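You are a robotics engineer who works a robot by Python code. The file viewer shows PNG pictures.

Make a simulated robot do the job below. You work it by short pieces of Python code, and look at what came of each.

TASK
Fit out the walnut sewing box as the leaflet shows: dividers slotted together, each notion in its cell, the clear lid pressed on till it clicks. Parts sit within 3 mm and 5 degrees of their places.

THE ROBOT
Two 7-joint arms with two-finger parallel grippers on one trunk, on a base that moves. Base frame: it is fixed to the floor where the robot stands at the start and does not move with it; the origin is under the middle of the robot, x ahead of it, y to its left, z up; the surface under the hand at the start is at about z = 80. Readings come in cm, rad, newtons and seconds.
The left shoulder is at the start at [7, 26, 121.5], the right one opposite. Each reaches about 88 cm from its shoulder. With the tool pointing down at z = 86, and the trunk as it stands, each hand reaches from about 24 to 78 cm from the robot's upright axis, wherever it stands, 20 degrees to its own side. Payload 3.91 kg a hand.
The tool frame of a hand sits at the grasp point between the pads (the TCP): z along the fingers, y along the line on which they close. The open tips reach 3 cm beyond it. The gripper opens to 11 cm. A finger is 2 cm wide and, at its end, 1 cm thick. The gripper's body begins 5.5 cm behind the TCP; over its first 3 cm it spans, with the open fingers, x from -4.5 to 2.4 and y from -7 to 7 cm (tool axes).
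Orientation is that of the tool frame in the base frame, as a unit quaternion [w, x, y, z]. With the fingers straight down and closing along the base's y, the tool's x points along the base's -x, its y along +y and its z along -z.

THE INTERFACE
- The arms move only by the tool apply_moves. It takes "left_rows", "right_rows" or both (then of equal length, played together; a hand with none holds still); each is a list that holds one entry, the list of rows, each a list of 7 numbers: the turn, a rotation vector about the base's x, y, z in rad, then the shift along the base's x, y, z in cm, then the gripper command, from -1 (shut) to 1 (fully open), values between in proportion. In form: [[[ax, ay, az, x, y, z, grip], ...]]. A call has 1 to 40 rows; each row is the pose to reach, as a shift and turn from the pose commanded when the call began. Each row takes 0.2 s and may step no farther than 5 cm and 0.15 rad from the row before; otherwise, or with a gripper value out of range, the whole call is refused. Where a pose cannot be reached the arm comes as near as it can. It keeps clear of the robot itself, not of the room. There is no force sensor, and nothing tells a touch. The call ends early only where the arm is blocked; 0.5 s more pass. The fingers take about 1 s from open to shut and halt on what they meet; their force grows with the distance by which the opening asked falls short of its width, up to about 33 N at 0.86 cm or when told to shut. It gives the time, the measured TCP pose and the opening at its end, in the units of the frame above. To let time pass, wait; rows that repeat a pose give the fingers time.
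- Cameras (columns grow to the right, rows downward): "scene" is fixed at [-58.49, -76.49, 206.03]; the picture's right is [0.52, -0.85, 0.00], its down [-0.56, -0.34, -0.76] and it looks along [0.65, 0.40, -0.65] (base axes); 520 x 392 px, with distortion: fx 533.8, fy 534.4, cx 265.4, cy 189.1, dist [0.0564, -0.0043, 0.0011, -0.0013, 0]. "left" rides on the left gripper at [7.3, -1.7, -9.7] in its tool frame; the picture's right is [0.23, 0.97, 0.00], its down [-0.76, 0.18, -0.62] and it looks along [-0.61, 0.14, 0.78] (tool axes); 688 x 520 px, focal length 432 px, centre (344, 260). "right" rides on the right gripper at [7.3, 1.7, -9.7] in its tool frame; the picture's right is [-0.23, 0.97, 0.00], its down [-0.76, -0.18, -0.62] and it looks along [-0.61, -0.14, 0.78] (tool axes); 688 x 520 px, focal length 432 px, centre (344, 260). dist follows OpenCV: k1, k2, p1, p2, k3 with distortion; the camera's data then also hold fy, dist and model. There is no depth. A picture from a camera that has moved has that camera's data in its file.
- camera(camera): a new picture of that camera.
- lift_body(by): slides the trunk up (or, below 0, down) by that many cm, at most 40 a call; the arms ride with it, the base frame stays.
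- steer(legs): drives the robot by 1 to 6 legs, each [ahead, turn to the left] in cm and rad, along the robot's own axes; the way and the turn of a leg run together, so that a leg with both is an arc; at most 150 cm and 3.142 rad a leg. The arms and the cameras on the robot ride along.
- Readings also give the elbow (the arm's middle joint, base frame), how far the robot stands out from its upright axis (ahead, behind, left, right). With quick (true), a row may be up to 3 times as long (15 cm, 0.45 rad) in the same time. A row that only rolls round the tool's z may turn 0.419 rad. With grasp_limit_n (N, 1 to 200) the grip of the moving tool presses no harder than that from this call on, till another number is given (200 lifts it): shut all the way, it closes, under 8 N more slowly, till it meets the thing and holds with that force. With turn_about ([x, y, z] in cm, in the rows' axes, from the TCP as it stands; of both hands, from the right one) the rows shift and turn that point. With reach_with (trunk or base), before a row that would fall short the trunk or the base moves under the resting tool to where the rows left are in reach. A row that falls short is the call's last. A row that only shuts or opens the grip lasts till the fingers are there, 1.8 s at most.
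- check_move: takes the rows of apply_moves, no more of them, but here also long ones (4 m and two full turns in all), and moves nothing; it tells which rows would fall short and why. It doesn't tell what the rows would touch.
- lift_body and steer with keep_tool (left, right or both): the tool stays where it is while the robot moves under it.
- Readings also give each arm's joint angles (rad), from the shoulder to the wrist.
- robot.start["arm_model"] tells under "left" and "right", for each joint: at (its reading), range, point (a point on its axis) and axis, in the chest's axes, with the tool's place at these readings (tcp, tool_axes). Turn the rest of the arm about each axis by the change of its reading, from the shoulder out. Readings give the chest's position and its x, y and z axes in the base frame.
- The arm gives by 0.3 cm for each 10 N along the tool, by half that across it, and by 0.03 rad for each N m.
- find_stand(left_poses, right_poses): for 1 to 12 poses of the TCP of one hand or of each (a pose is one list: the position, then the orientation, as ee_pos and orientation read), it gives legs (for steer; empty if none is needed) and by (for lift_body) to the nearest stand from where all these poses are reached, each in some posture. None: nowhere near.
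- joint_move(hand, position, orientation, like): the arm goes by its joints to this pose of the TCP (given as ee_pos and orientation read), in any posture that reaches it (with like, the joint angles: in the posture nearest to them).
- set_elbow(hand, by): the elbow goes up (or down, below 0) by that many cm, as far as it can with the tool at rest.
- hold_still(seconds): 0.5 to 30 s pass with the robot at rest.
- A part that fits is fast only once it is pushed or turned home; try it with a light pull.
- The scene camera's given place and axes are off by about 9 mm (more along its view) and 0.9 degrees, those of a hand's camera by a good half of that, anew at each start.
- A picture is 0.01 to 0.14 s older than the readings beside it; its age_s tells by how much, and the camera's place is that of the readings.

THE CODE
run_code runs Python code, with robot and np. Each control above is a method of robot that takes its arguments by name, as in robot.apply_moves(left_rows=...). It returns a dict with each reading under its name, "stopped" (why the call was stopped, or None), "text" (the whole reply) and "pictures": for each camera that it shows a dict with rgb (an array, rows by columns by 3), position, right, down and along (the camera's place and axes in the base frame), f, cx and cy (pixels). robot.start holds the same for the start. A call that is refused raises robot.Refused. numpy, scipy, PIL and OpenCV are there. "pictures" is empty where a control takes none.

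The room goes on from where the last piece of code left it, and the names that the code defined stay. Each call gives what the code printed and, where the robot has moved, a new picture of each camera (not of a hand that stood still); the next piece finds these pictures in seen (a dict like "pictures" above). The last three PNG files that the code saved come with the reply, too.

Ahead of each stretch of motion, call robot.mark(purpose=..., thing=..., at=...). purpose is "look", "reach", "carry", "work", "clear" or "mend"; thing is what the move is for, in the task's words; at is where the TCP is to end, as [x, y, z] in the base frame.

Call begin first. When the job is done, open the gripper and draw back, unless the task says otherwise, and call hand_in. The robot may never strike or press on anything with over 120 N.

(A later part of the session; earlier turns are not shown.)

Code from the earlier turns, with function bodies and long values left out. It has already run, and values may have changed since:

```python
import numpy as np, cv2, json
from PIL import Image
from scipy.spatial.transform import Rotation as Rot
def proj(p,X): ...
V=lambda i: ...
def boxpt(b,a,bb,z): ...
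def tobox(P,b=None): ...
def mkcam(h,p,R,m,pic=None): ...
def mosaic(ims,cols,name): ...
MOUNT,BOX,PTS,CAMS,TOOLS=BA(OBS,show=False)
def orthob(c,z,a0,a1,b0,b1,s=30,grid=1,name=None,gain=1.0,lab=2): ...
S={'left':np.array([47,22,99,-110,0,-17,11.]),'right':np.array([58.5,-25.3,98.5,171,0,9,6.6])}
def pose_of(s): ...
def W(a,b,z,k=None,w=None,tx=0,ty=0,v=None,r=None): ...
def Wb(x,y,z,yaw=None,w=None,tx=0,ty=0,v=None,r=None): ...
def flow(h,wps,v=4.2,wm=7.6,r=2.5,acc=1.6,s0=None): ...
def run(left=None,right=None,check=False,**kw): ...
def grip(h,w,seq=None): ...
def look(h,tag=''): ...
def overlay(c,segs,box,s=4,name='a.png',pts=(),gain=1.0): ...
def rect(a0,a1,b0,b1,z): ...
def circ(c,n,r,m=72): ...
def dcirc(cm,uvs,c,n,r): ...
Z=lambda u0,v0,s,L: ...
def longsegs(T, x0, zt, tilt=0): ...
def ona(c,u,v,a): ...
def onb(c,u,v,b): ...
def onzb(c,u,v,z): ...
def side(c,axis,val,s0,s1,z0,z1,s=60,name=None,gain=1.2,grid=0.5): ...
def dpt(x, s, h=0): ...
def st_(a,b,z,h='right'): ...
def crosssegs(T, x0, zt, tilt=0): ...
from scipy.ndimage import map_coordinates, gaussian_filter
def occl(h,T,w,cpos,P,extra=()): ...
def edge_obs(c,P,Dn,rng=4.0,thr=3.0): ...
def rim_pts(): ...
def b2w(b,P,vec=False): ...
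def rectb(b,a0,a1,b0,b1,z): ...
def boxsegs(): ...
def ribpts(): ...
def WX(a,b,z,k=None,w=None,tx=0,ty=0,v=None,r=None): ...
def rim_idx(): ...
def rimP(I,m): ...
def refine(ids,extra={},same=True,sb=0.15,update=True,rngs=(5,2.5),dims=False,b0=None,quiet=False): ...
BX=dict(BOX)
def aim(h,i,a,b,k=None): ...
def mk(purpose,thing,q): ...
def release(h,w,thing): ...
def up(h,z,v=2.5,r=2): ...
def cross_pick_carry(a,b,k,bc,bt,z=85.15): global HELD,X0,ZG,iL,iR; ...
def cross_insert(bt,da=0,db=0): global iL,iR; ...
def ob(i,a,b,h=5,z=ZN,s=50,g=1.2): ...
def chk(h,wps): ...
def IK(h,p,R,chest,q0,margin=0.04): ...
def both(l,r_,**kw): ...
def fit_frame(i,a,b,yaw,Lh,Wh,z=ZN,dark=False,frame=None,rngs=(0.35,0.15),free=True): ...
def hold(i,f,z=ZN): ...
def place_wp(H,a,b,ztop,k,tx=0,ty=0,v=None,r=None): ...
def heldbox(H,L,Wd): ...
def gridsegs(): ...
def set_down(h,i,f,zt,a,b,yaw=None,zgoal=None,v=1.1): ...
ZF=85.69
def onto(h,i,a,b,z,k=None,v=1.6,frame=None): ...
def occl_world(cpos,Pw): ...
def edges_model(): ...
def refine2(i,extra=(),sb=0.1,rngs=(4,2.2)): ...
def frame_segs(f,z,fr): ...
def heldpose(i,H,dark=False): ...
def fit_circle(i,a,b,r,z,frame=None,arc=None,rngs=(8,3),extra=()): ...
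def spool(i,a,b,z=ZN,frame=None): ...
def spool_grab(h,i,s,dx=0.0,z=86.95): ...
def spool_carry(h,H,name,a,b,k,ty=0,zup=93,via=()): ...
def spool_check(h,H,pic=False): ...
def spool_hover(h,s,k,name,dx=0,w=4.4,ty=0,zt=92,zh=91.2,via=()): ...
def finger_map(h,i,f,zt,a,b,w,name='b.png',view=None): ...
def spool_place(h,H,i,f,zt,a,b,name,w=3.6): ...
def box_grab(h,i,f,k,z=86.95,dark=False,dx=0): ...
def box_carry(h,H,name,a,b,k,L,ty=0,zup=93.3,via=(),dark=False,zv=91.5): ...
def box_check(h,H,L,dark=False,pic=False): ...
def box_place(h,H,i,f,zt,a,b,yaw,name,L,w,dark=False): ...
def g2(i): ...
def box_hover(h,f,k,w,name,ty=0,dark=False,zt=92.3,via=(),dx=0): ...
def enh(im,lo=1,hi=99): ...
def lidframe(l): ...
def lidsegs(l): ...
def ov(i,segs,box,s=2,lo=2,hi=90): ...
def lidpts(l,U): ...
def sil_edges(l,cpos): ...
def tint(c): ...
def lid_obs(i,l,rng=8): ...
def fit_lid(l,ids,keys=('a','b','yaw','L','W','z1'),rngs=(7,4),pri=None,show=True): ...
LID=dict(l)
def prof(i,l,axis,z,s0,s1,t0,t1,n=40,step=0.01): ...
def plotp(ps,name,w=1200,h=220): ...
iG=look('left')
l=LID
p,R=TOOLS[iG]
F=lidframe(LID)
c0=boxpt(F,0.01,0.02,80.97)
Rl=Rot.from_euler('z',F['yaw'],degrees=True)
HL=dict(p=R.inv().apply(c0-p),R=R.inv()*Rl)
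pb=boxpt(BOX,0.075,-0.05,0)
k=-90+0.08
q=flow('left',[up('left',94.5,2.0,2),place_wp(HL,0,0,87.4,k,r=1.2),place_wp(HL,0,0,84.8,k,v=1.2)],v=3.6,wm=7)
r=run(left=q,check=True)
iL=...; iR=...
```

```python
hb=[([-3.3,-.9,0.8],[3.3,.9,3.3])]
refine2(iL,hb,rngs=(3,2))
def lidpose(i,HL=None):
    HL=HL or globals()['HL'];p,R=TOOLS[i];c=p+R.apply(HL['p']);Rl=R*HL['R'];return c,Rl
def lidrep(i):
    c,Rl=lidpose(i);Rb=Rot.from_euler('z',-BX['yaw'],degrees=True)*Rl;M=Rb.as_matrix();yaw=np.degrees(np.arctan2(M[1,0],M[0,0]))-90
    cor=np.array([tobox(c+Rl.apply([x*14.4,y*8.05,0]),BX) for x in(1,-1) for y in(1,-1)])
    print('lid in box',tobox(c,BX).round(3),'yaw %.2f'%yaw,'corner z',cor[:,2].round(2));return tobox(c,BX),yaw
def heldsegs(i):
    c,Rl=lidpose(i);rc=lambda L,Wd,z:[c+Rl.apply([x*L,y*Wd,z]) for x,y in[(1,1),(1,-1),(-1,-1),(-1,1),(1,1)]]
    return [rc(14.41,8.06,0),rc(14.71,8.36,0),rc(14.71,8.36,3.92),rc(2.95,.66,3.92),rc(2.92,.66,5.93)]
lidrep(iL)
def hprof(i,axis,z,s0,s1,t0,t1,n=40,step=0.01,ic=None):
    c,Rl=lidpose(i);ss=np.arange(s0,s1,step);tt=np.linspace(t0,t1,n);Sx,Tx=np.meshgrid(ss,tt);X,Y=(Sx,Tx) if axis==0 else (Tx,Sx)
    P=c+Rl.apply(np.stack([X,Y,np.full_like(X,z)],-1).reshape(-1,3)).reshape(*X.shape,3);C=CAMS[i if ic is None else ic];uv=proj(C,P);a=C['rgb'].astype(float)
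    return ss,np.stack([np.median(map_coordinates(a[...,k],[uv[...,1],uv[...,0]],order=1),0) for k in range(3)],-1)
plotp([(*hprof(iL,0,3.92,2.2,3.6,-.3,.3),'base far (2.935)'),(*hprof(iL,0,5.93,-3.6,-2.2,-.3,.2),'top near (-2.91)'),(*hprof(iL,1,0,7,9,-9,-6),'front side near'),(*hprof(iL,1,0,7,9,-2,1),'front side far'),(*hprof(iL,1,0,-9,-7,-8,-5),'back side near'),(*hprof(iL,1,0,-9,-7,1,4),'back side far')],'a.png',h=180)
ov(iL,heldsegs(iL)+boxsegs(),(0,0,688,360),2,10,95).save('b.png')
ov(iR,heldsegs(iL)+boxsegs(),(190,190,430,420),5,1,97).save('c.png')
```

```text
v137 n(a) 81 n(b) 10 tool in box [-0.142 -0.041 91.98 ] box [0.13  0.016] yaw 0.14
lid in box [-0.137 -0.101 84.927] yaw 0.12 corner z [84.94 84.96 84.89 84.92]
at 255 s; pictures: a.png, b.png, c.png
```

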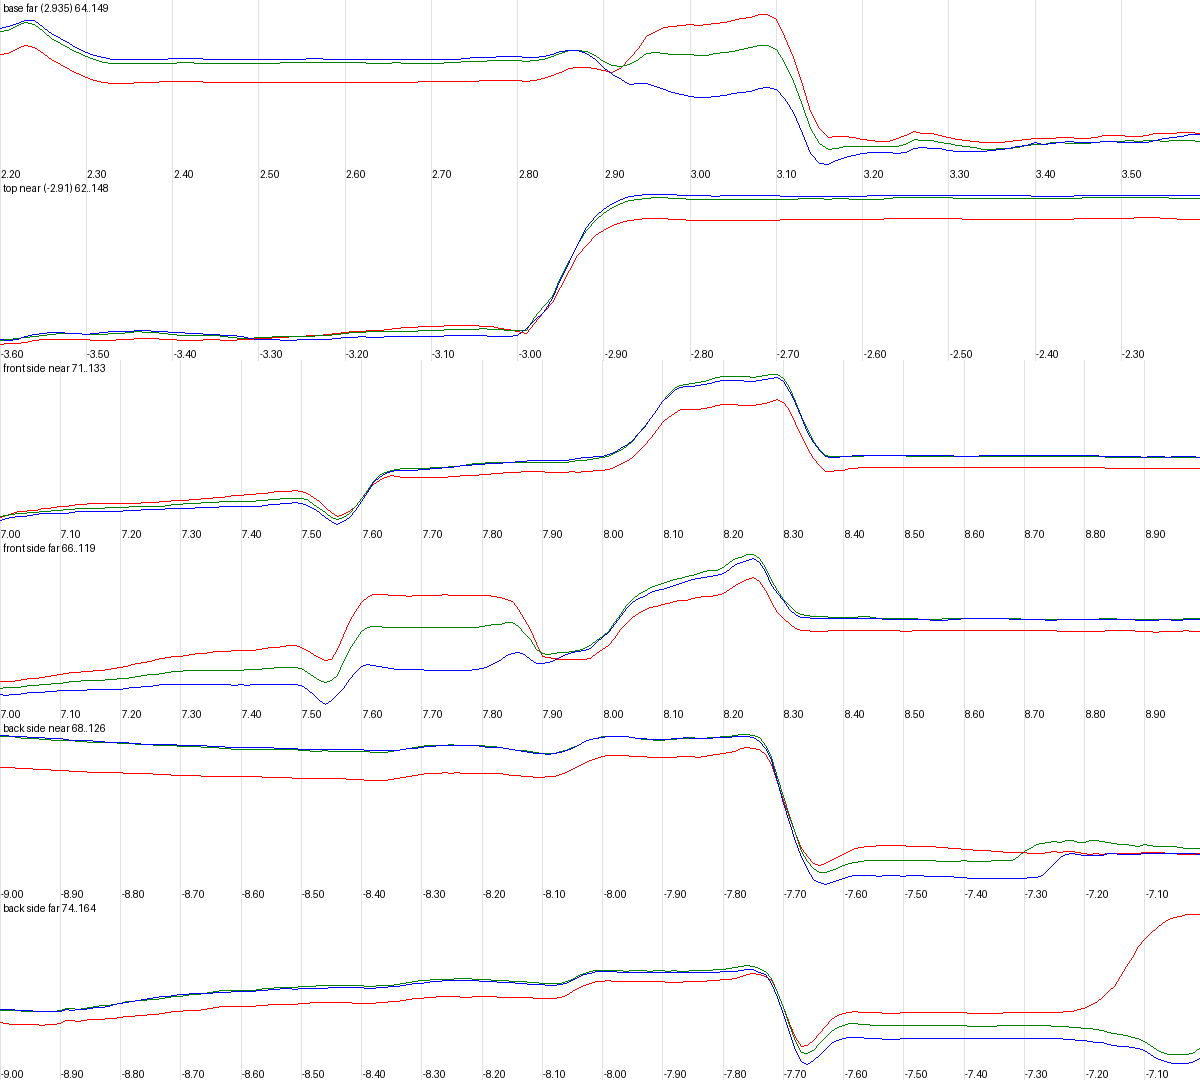

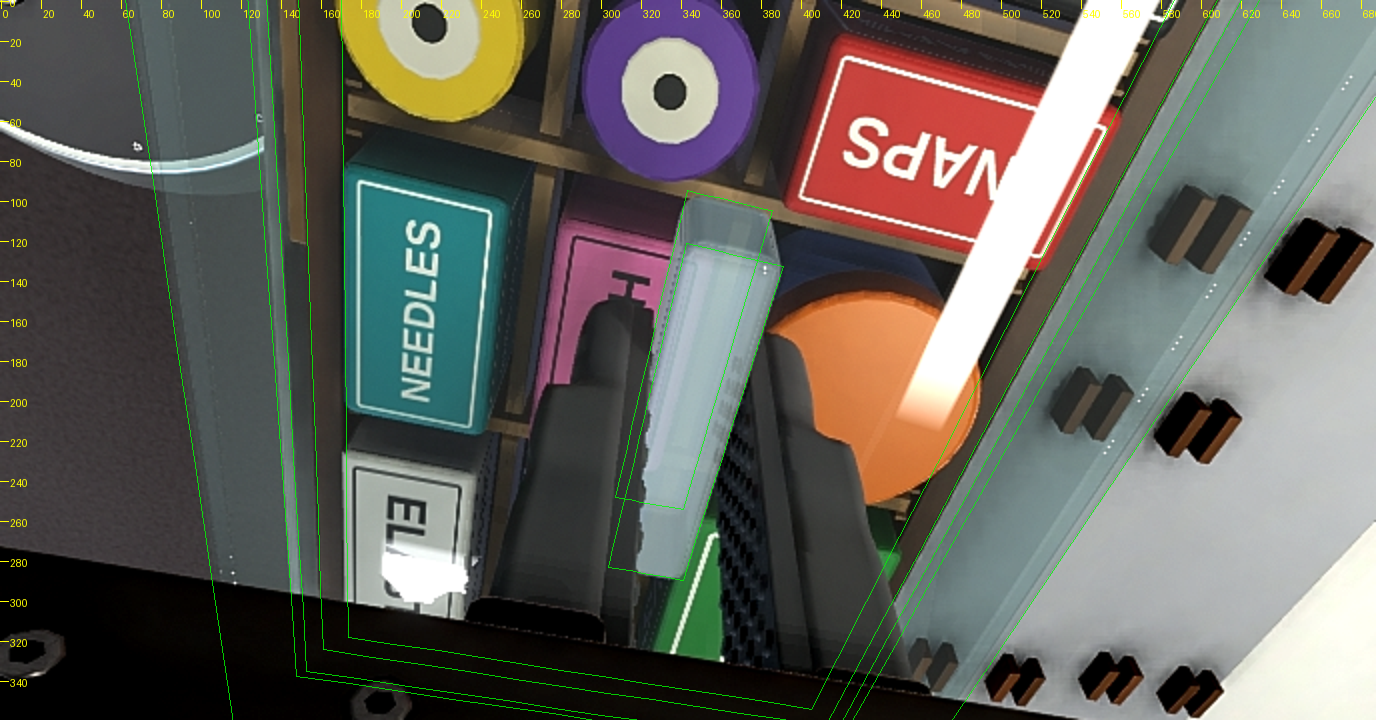

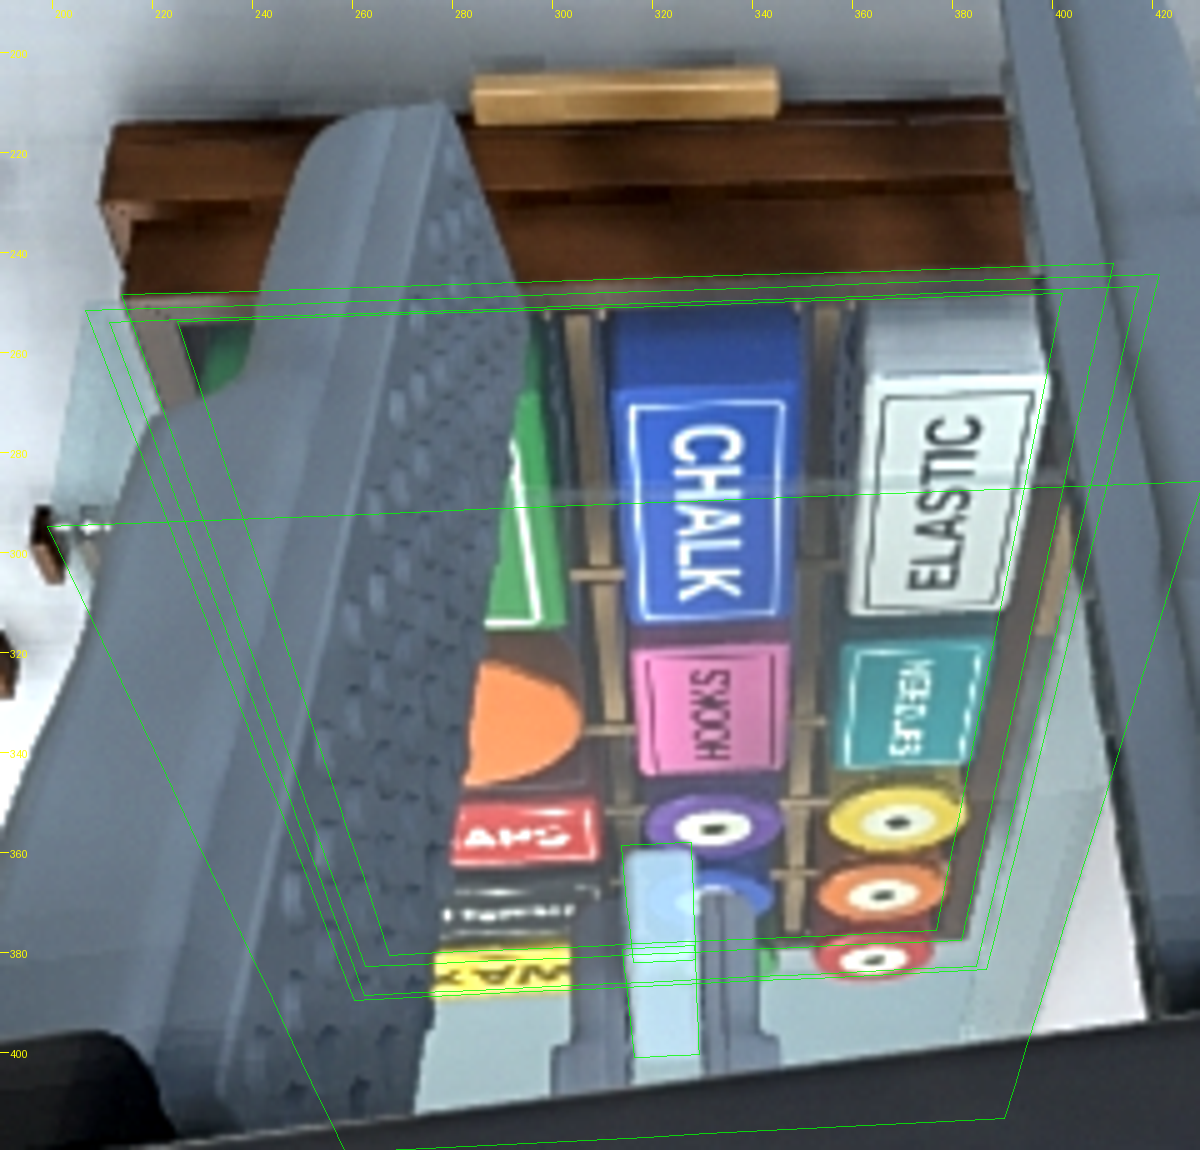

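```python
def bprof(i,axis,z,s0,s1,t0,t1,n=30,step=0.01):
    ss=np.arange(s0,s1,step);tt=np.linspace(t0,t1,n);Sx,Tx=np.meshgrid(ss,tt)
    P=np.moveaxis(boxpt(BX,*((Sx,Tx) if axis==0 else (Tx,Sx)),np.full_like(Sx,z)),0,-1);uv=proj(CAMS[i],P);a=CAMS[i]['rgb'].astype(float)
    return ss,np.stack([np.median(map_coordinates(a[...,k],[uv[...,1],uv[...,0]],order=1),0) for k in range(3)],-1)
print('divider b3',BX['b3']-BX['d'],BX['b3']+BX['d'],'z',BX['zr'])
fit_frame(iL,-5.3,-1.84,90,2.446,1.19,z=ZF,frame=BX,rngs=(0.2,0.1),free=False)
fit_frame(iL,3.97,3.40,0,2.446,1.19,z=ZF,frame=BX,rngs=(0.2,0.1),free=False)
print(fit_circle(iL,4.12,-1.86,2.72,ZF,frame=BX,rngs=(4,3)))
plotp([(*bprof(iL,1,BX['zr'],0.8,2.0,-6.8,-4),'b3 front'),(*bprof(iL,1,BX['zr'],0.8,2.0,-2.8,-1.5),'b3 mid'),(*bprof(130,1,BX['zr'],0.8,2.0,-6.8,-4),'b3 front v130'),
 (*bprof(iR,1,BX['zt'],-15.6,-12.6,-3,-0.5),'right cam: rim plane'),(*bprof(127,1,BX['zt'],-15.6,-12.6,-3,-0.5),'right cam before: rim plane'),(*hprof(iL,0,3.92,-16,-13,-0.5,2,ic=iR),'right cam: lid top')],'a.png',h=180)
```

```text
divider b3 1.2166624178076983 1.6089764381217766 z 84.15188437475679
 frame v137: a -5.26 b -1.85 yaw 89.89 half 2.45 1.20 n 56 rms 0.005
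 frame v137: a 3.94 b 3.40 yaw -0.02 half 2.45 1.20 n 48 rms 0.006
 circle v137 a 4.07 b -1.88 r 2.72 n 22 rms 0.007
[ 4.065 -1.882  2.718]
at 255 s; pictures: a.png
```

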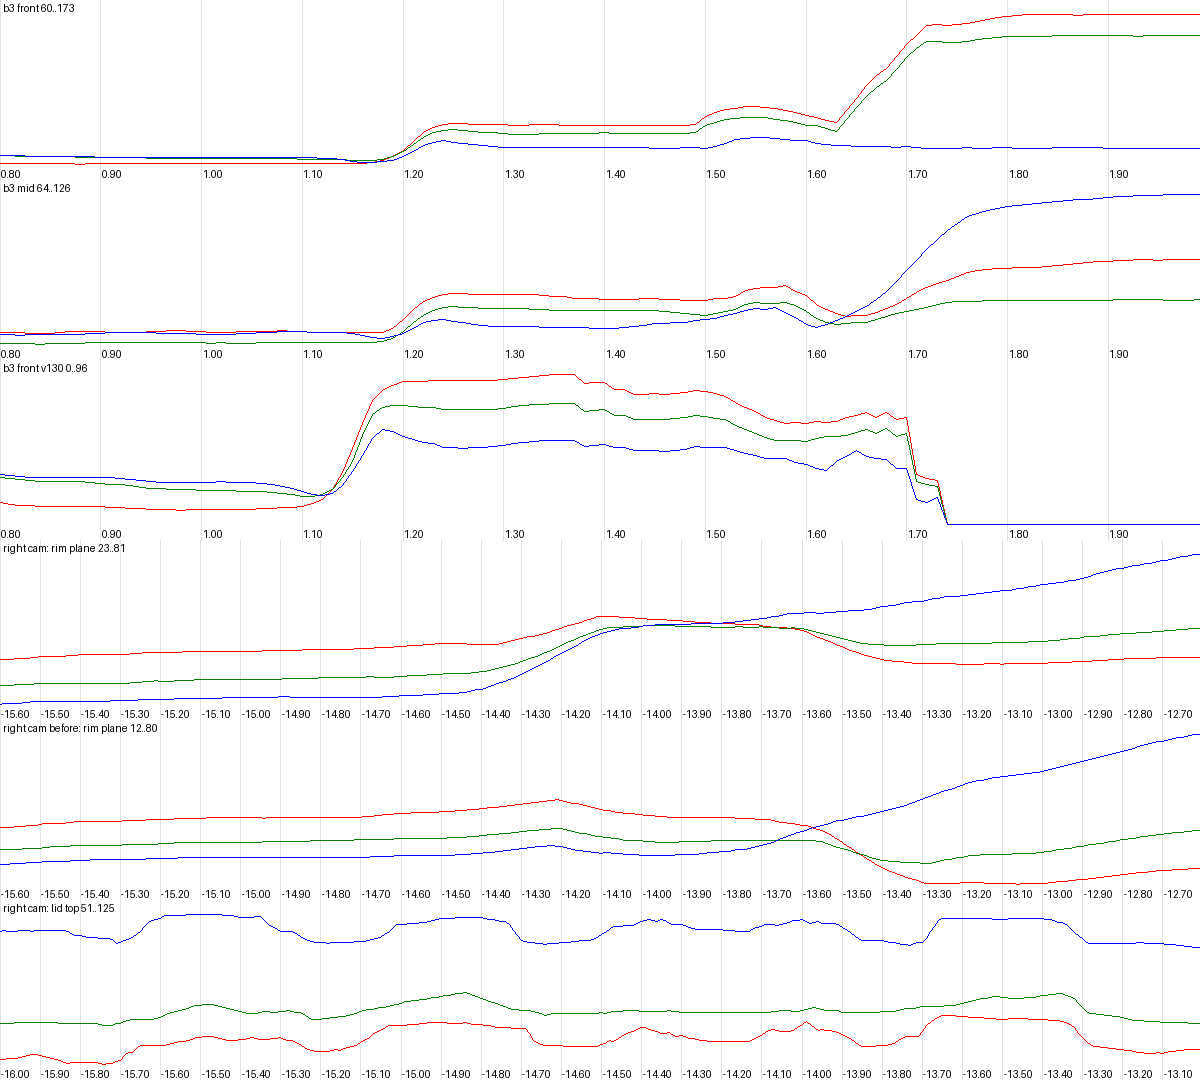

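```python
print(tobox(CAMS[iR]['position'],BX))
A=V(iR)['rgb'].astype(float);B=V(127)['rgb'].astype(float)
# register on the mat/chock area
g=lambda X:X.mean(2).astype(np.float32)
sh,_=cv2.phaseCorrelate(g(B)[190:240,200:390].copy(),g(A)[190:240,200:390].copy());print('shift',sh)
Bs=cv2.warpAffine(B,np.float32([[1,0,sh[0]],[0,1,sh[1]]]),(688,520),flags=cv2.INTER_LINEAR)
gain=np.median(A[100:190,200:400]/Bs[100:190,200:400]);print(gain)
Df=np.clip((A-Bs*gain)*3+110,0,255).astype(np.uint8);c=dict(CAMS[iR]);c['rgb']=Df
overlay(c,[],(190,225,430,310),6,'a.png');overlay(c,heldsegs(iL)[1:3],(190,225,430,310),6,'b.png')
CAMS['d']=c
plotp([(*hprof(iL,0,0,-16,-13.5,3.5,6.5,ic='d'),'diff: lid bottom plane (front part)'),(*hprof(iL,0,0,-16,-13.5,-1,2.5,ic='d'),'diff: lid bottom plane (mid)'),(*hprof(iL,0,0,-16,-13.5,-8.0,-7.3,ic='d'),'diff: lid bottom plane (back)'),(*hprof(iL,0,3.92,-16,-13.5,-0.5,5.5,ic='d'),'diff: lid top')],'c.png')
```

```text
[ -0.834 -41.203 105.887]
shift (-0.029257945706334, -0.06654906848862296)
1.0404708498686759
at 255 s; pictures: a.png, b.png, c.png
```

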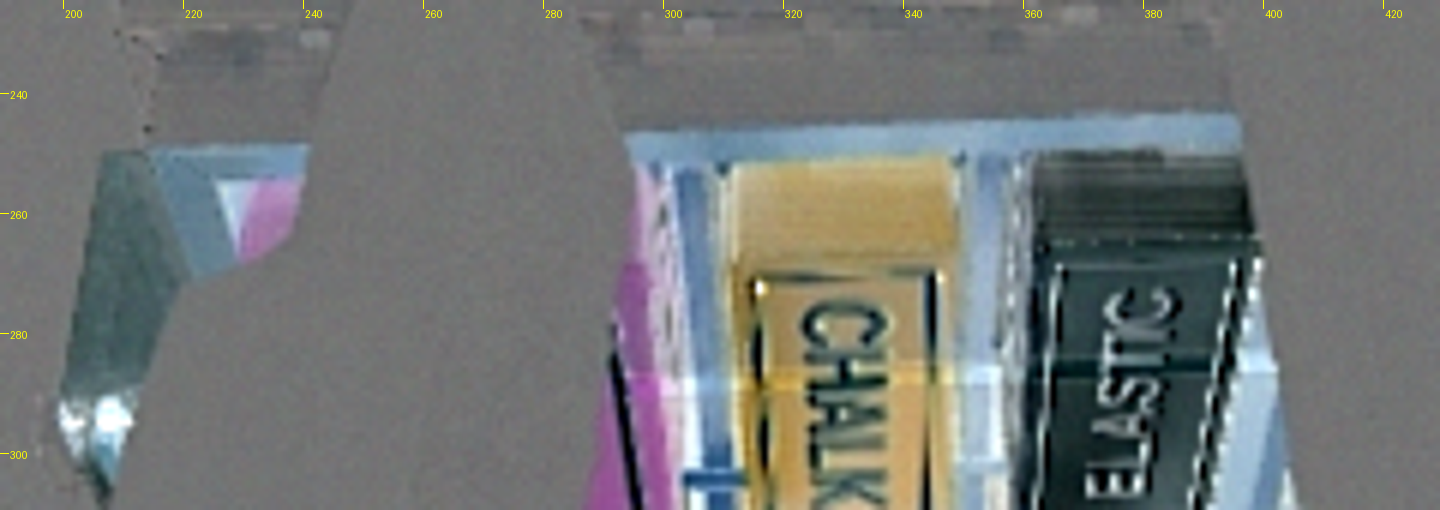

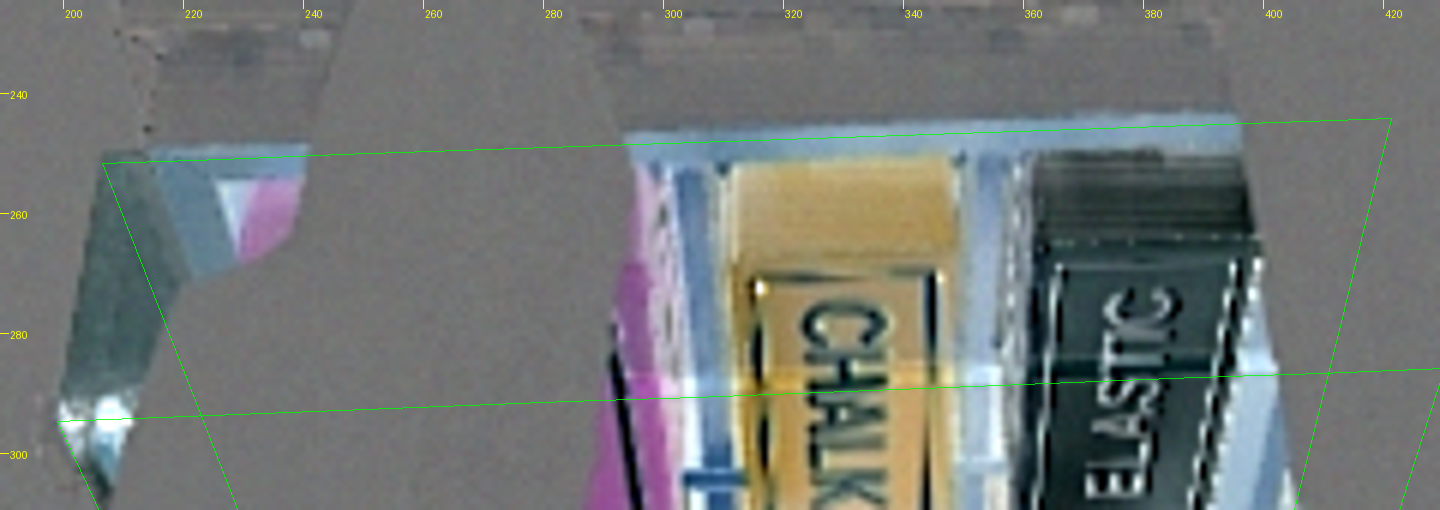

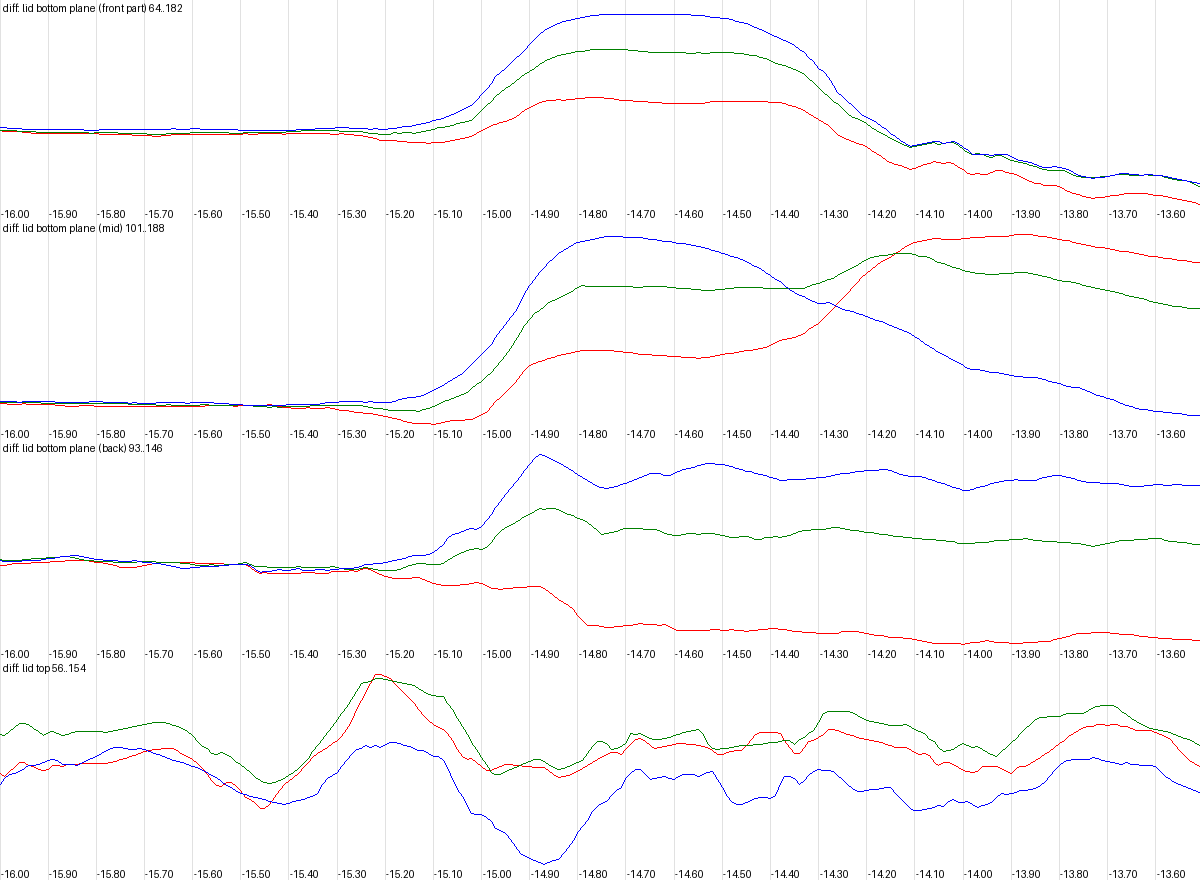

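```python
def stepfind(ss,pr,lo,hi,sign=0,ch=None):
    y=pr.mean(1) if ch is None else ch(pr);g=np.gradient(gaussian_filter(y,2));m=(ss>lo)&(ss<hi);g=np.where(m,np.abs(g) if sign==0 else g*sign,0);k=g.argmax();w=np.clip(g-0.5*g[k],0,None)*(np.abs(np.arange(len(g))-k)<8);return (w*ss).sum()/w.sum(),g[k]
ps=[]
for x0,x1 in[(-6,-4.5),(-3,-1),(0,2)]:
    for i in(136,137):ps.append((*hprof(i,1,3.92,7.6,8.8,x0,x1),'v%d front top x %g'%(i,x0)))
plotp(ps,'a.png',h=170);ps=[]
for x0,x1 in[(-5.5,-4),(-2,0),(1,3)]:
    for i in(136,137):ps.append((*hprof(i,1,3.92,-8.8,-7.6,x0,x1),'v%d back top x %g'%(i,x0)))
plotp(ps,'b.png',h=170)
```

```text
at 255 s; pictures: a.png, b.png
```

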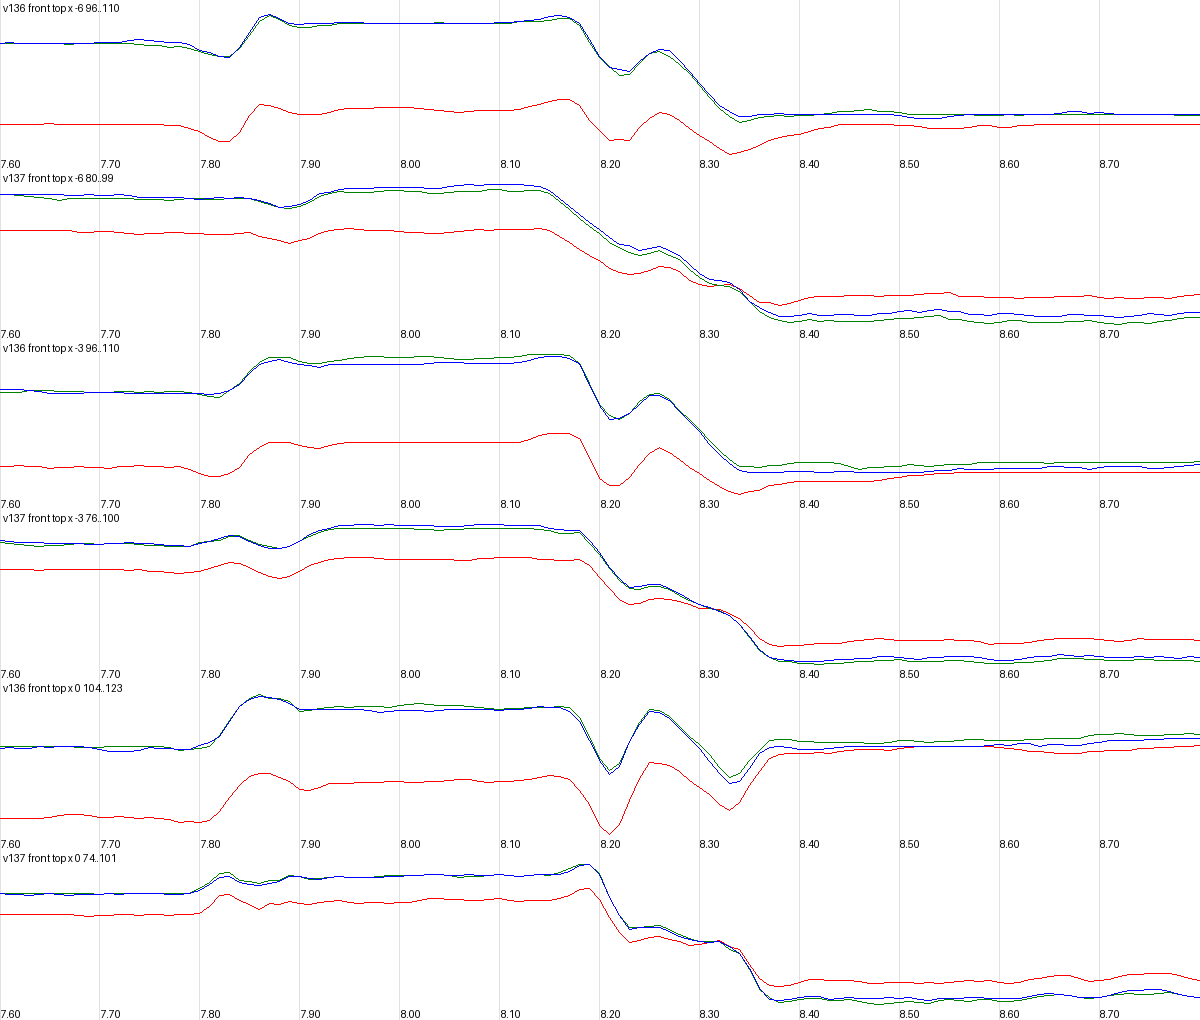

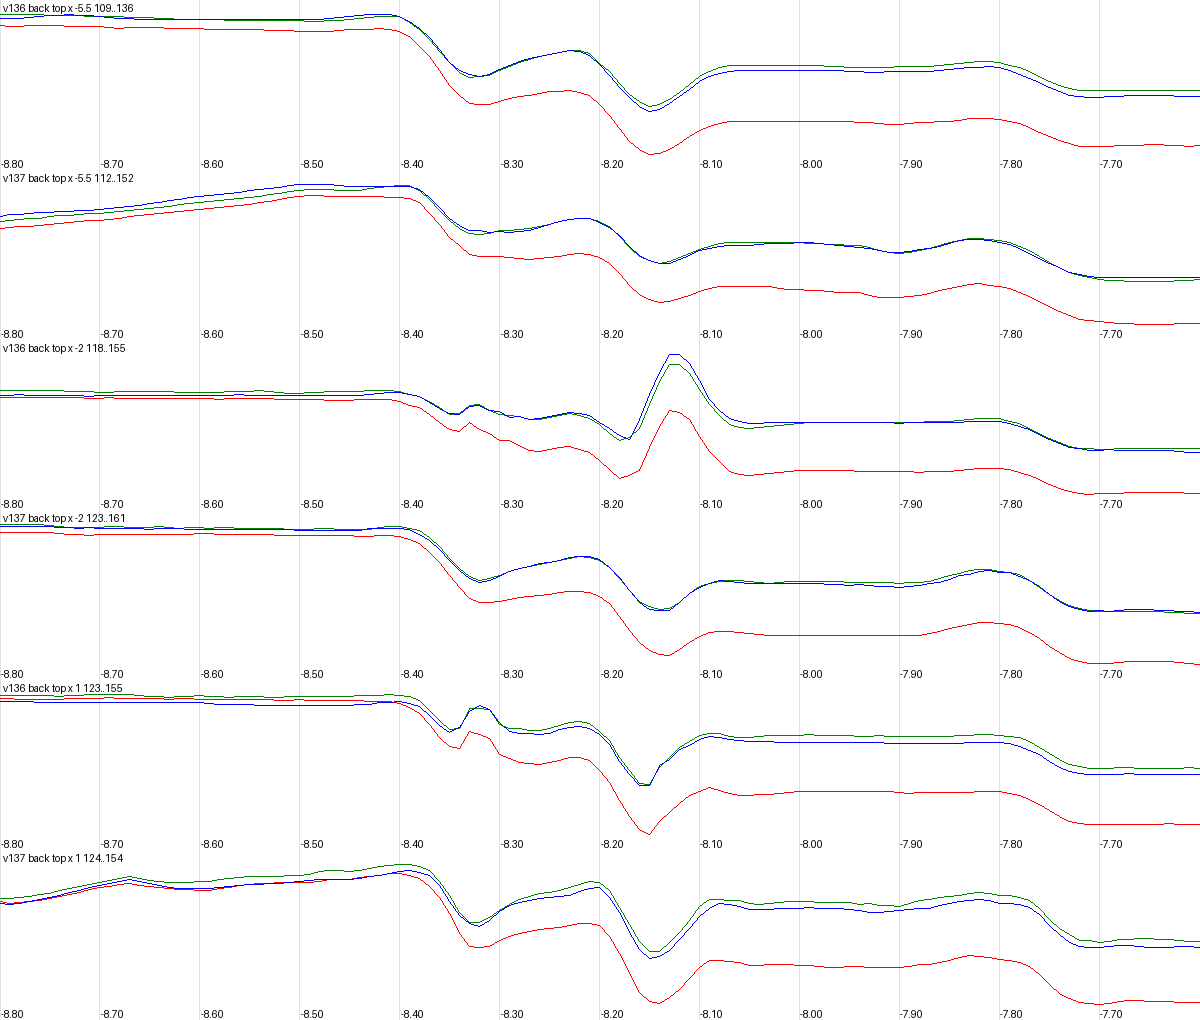

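```python
def lidmove(da,db,dz,dyaw=0,v=0.35):
    s=S['left'];d=boxpt(BX,da,db,0)-boxpt(BX,0,0,0);return flow('left',[Wb(s[0]+d[0],s[1]+d[1],s[2]+dz,s[3]+dyaw,tx=s[4],ty=s[5],v=v)])
REF=V(127)['rgb'].astype(float)
def rdiff(i):
    A=V(i)['rgb'].astype(float);sh,_=cv2.phaseCorrelate(g(REF)[150:225,130:390].copy(),g(A)[150:225,130:390].copy())
    Bs=cv2.warpAffine(REF,np.float32([[1,0,sh[0]],[0,1,sh[1]]]),(688,520),flags=cv2.INTER_LINEAR);gn=np.median(A[100:190,200:400]/Bs[100:190,200:400])
    c=dict(CAMS[138]);c['rgb']=np.clip((A-Bs*gn)*3+110,0,255).astype(np.uint8);CAMS['d']=c;return c
def lidcheck(pics=True):
    global iL,iR
    iL=look('left');iR=look('right');refine2(iL,hb,rngs=(3,2));c,yaw=lidrep(iL);h=c[2]-BX['zt']
    e=[]
    for x0,x1 in[(-9,-6),(-2,1)]:
        ss,pr=hprof(iL,1,0,7,9,x0,x1);f1=stepfind(ss,pr,7.3,8.2,1,lambda p:p[:,2])[0] if x0<-3 else np.nan
        ss,pr=hprof(iL,1,0,-9,-7,x0+1,x1+2);b1=stepfind(ss,pr,-8.4,-7.3,-1)[0];e.append((f1,b1))
    t=[stepfind(*hprof(iL,1,3.92,8.0,8.8,x0,x1),8.28,8.6,-1,lambda p:p[:,2])[0] for x0,x1 in[(-6,-4.5),(0,2)]]+[stepfind(*hprof(iL,1,3.92,-8.8,-8.0,x0,x1),-8.6,-8.25,-1)[0] for x0,x1 in[(-5.5,-4),(1,3)]]
    rdiff(iR);ss,pr=hprof(iL,0,0,-16,-13.5,-1,6,ic='d');en=stepfind(ss,pr,-15.6,-14.3,1,lambda p:p[:,1]+p[:,2])[0]
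    print('h %.2f rim edges in lid plane'%h,np.round(e,3).tolist(),'top edges',np.round(t,3),'right end seen at %.2f'%en)
    if pics:
        ov(iL,heldsegs(iL)[:1],(0,0,688,360),2,10,95).save('a.png');mosaic([overlay(CAMS['d'],heldsegs(iL)[1:3],(190,200,430,310),5,None),ov(iR,[],(190,200,430,310),5,1,97)],1,'b.png')
run(left=lidmove(0.14,0.17,-0.36));lidcheck()
```

```text
left pos [45.64, -4.84, 91.53] err [-0.11 -0.02  0.04] rot err [ 0.16 -0.01  0.06] yaw -99.8 w 1.32 q [1.716, -0.159, -1.936, 1.573, -1.185, 0.143, 1.562] elbow [43.82, 17.1, 126.57]
t 255.8 stopped None chest [0.17, 0.03, 122.27]
view 139 left 
  tool in box axes [ 0.142  0.186 91.536] k -89.67 z axis [-0.012  0.188]
view 140 right 
  tool in box axes [ -1.017 -30.902  98.953] k 103.39 z axis [-3.311 14.379]
 v139 n(a) 70 n(b) 20 tool in box [ 0.008  0.17  91.6  ] box [0.133 0.016] yaw 0.14
lid in box [ 0.013  0.11  84.547] yaw 0.11 corner z [84.56 84.58 84.51 84.54]
h 0.34 rim edges in lid plane [[7.878, -7.757], [nan, -7.759]] top edges [ 8.33   8.353 -8.355 -8.357] right end seen at -14.97
at 256 s; pictures: scene, left, a.png, b.png
```

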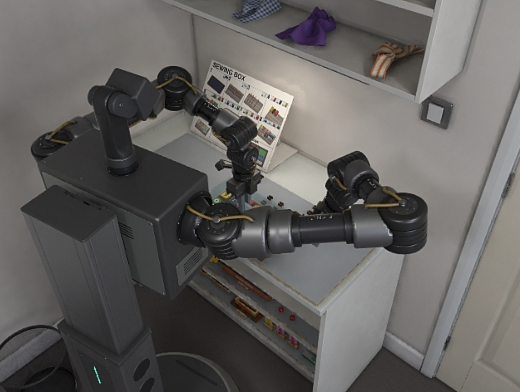

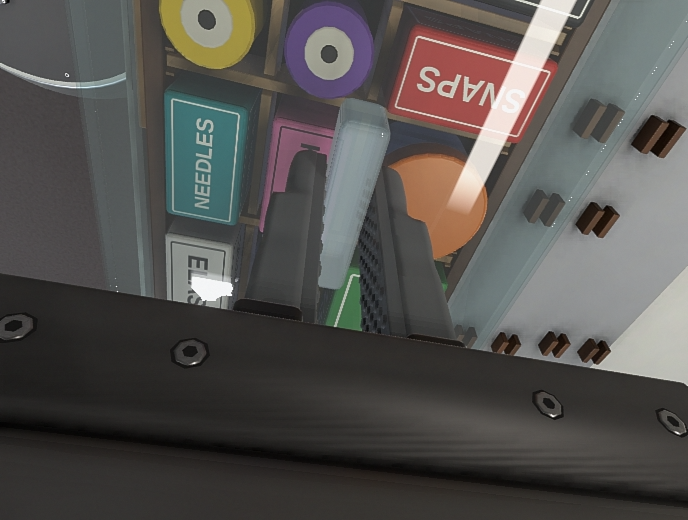

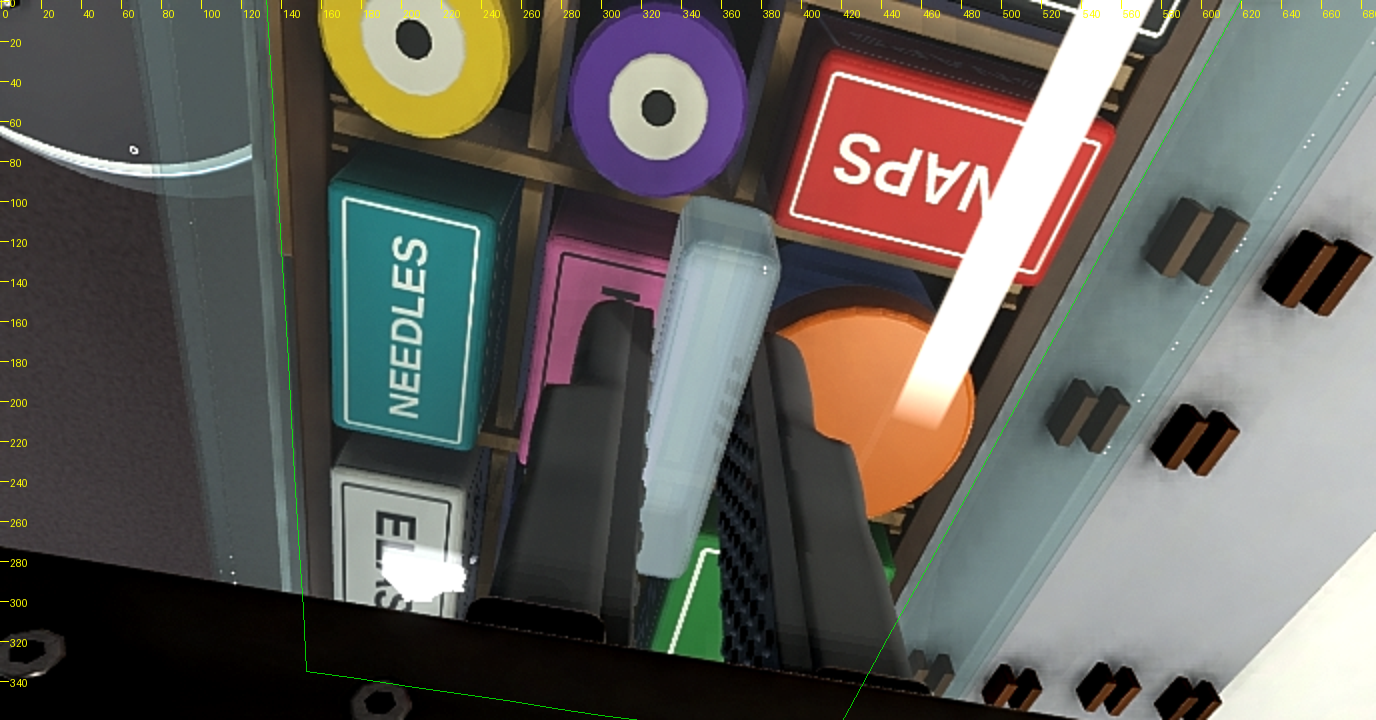

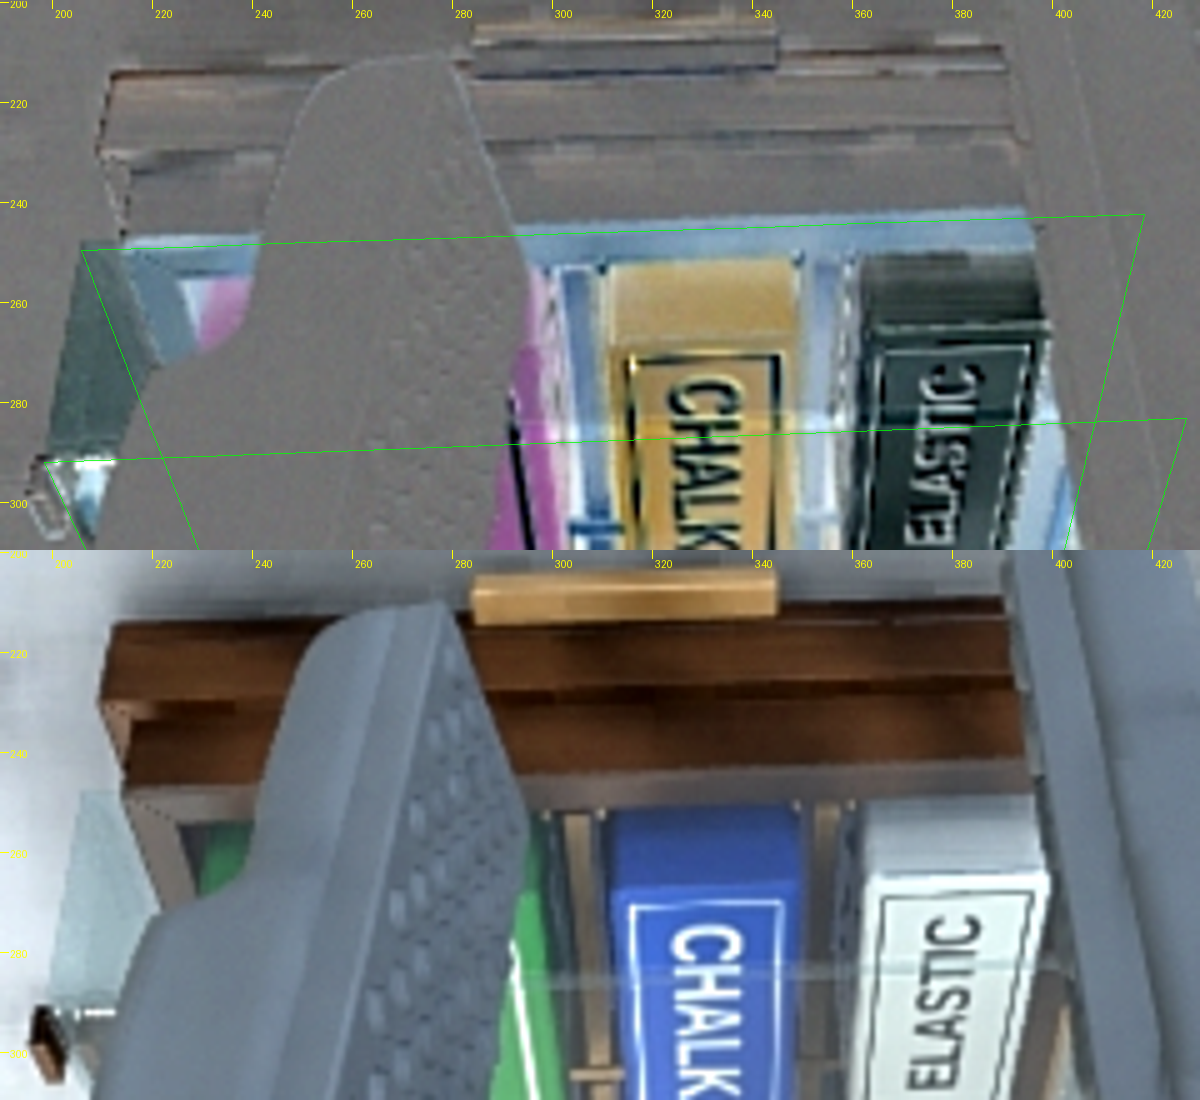

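```python
run(left=lidmove(-0.035,-0.05,-0.75,v=0.3));lidcheck()
```

```text
left pos [45.6, -4.96, 90.76] err [-0.1  -0.1   0.02] rot err [ 0.   0.  -0.1] yaw -100.0 w 1.32 q [1.702, -0.162, -1.944, 1.566, -1.178, 0.131, 1.557] elbow [43.56, 17.29, 126.04]
t 256.9 stopped None chest [0.19, 0.01, 122.27]
view 141 left 
  tool in box axes [ 0.126  0.089 90.785] k -89.77 z axis [0.015 0.062]
view 142 right 
  tool in box axes [ -1.01  -30.916  98.948] k 103.38 z axis [-3.313 14.382]
 v141 n(a) 69 n(b) 20 tool in box [ 0.031  0.095 90.85 ] box [ 0.105 -0.   ] yaw 0.13
lid in box [ 0.039  0.019 83.797] yaw 0.02 corner z [83.77 83.8  83.79 83.82]
h -0.41 rim edges in lid plane [[8.169, -8.16], [nan, -8.156]] top edges [ 8.327  8.343 -8.355 -8.352] right end seen at -14.93
at 257 s; pictures: scene, left, a.png, b.png
```

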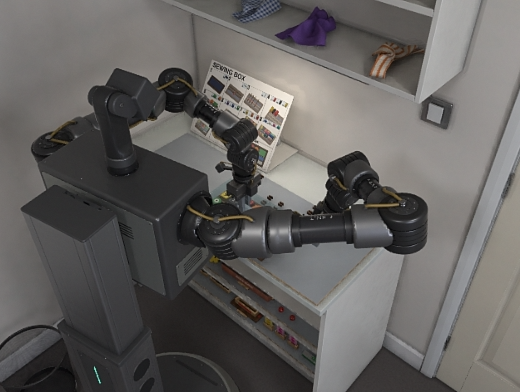

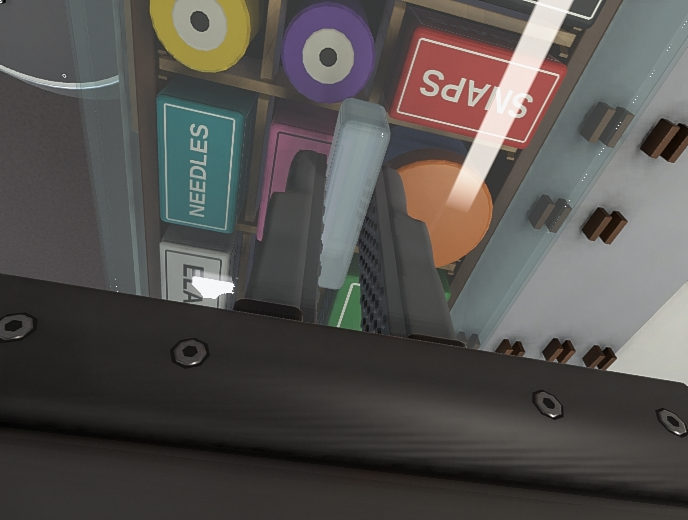

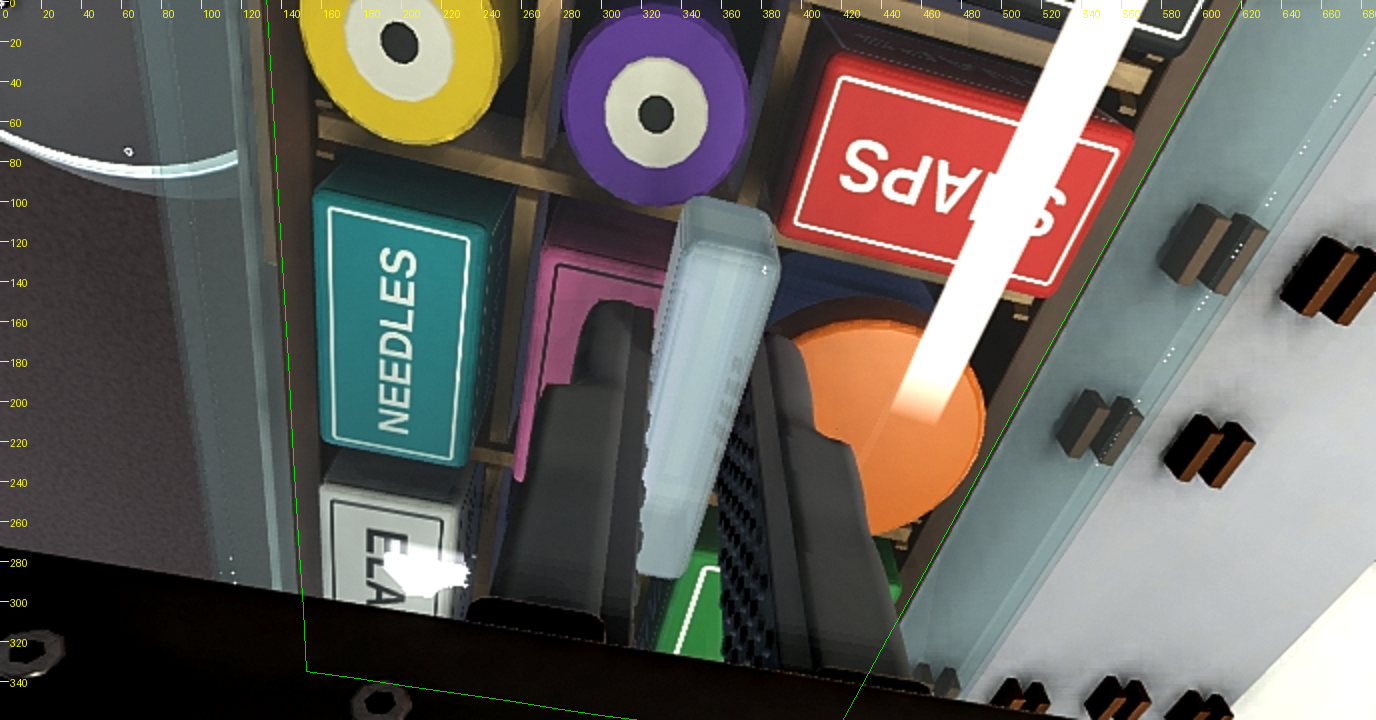

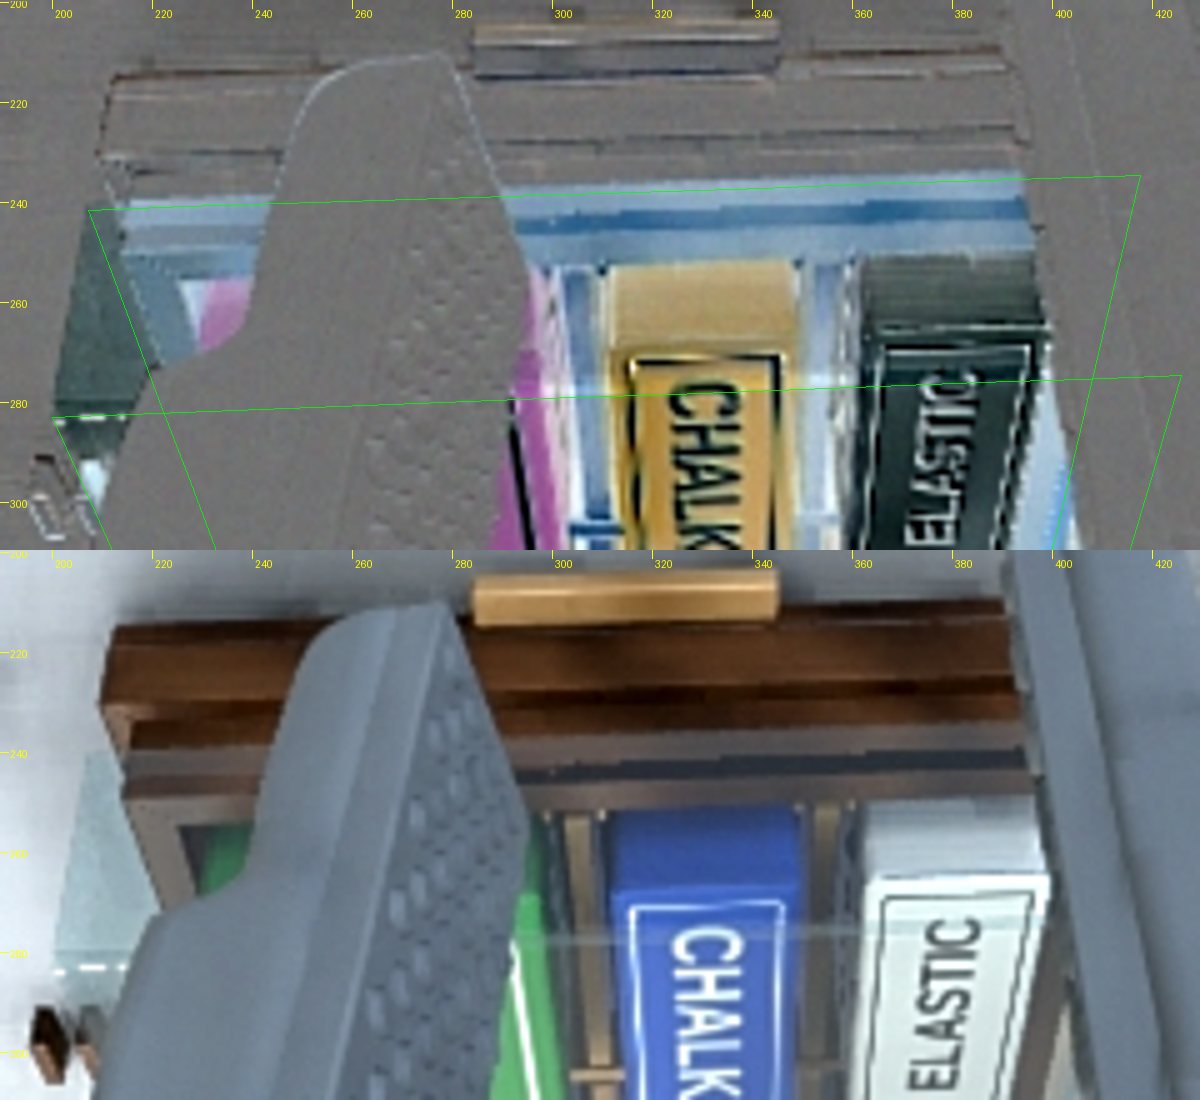

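```python
q=lidmove(-0.03,0,-2.05,v=0.4);mk('work','clear lid',boxpt(BX,0,0,89.65));r=run(left=q);lidcheck()
```

```text
left pos [45.58, -5.01, 89.86] err [-0.09 -0.15  1.17] rot err [-0.03 -0.32 -0.1 ] yaw -100.0 w 1.32 q [1.679, -0.166, -1.957, 1.546, -1.169, 0.115, 1.543] elbow [43.74, 16.96, 125.15]
t 258.5 stopped None chest [-0.29, -0.07, 122.35]
view 143 left 
  tool in box axes [ 0.008 -0.026 89.85 ] k -89.73 z axis [0.199 0.022]
view 144 right 
  tool in box axes [ -1.203 -30.965  98.951] k 103.36 z axis [-3.299 14.404]
 v143 n(a) 63 n(b) 22 tool in box [-0.027  0.021 89.898] box [ 0.054 -0.035] yaw 0.11
lid in box [ 0.003 -0.06  82.845] yaw 0.08 corner z [82.78 82.87 82.82 82.91]
h -1.36 rim edges in lid plane [[7.581, -8.006], [nan, -7.997]] top edges [ 8.351  8.357 -8.328 -8.328] right end seen at -14.81
at 259 s; pictures: scene, left, a.png, b.png
```

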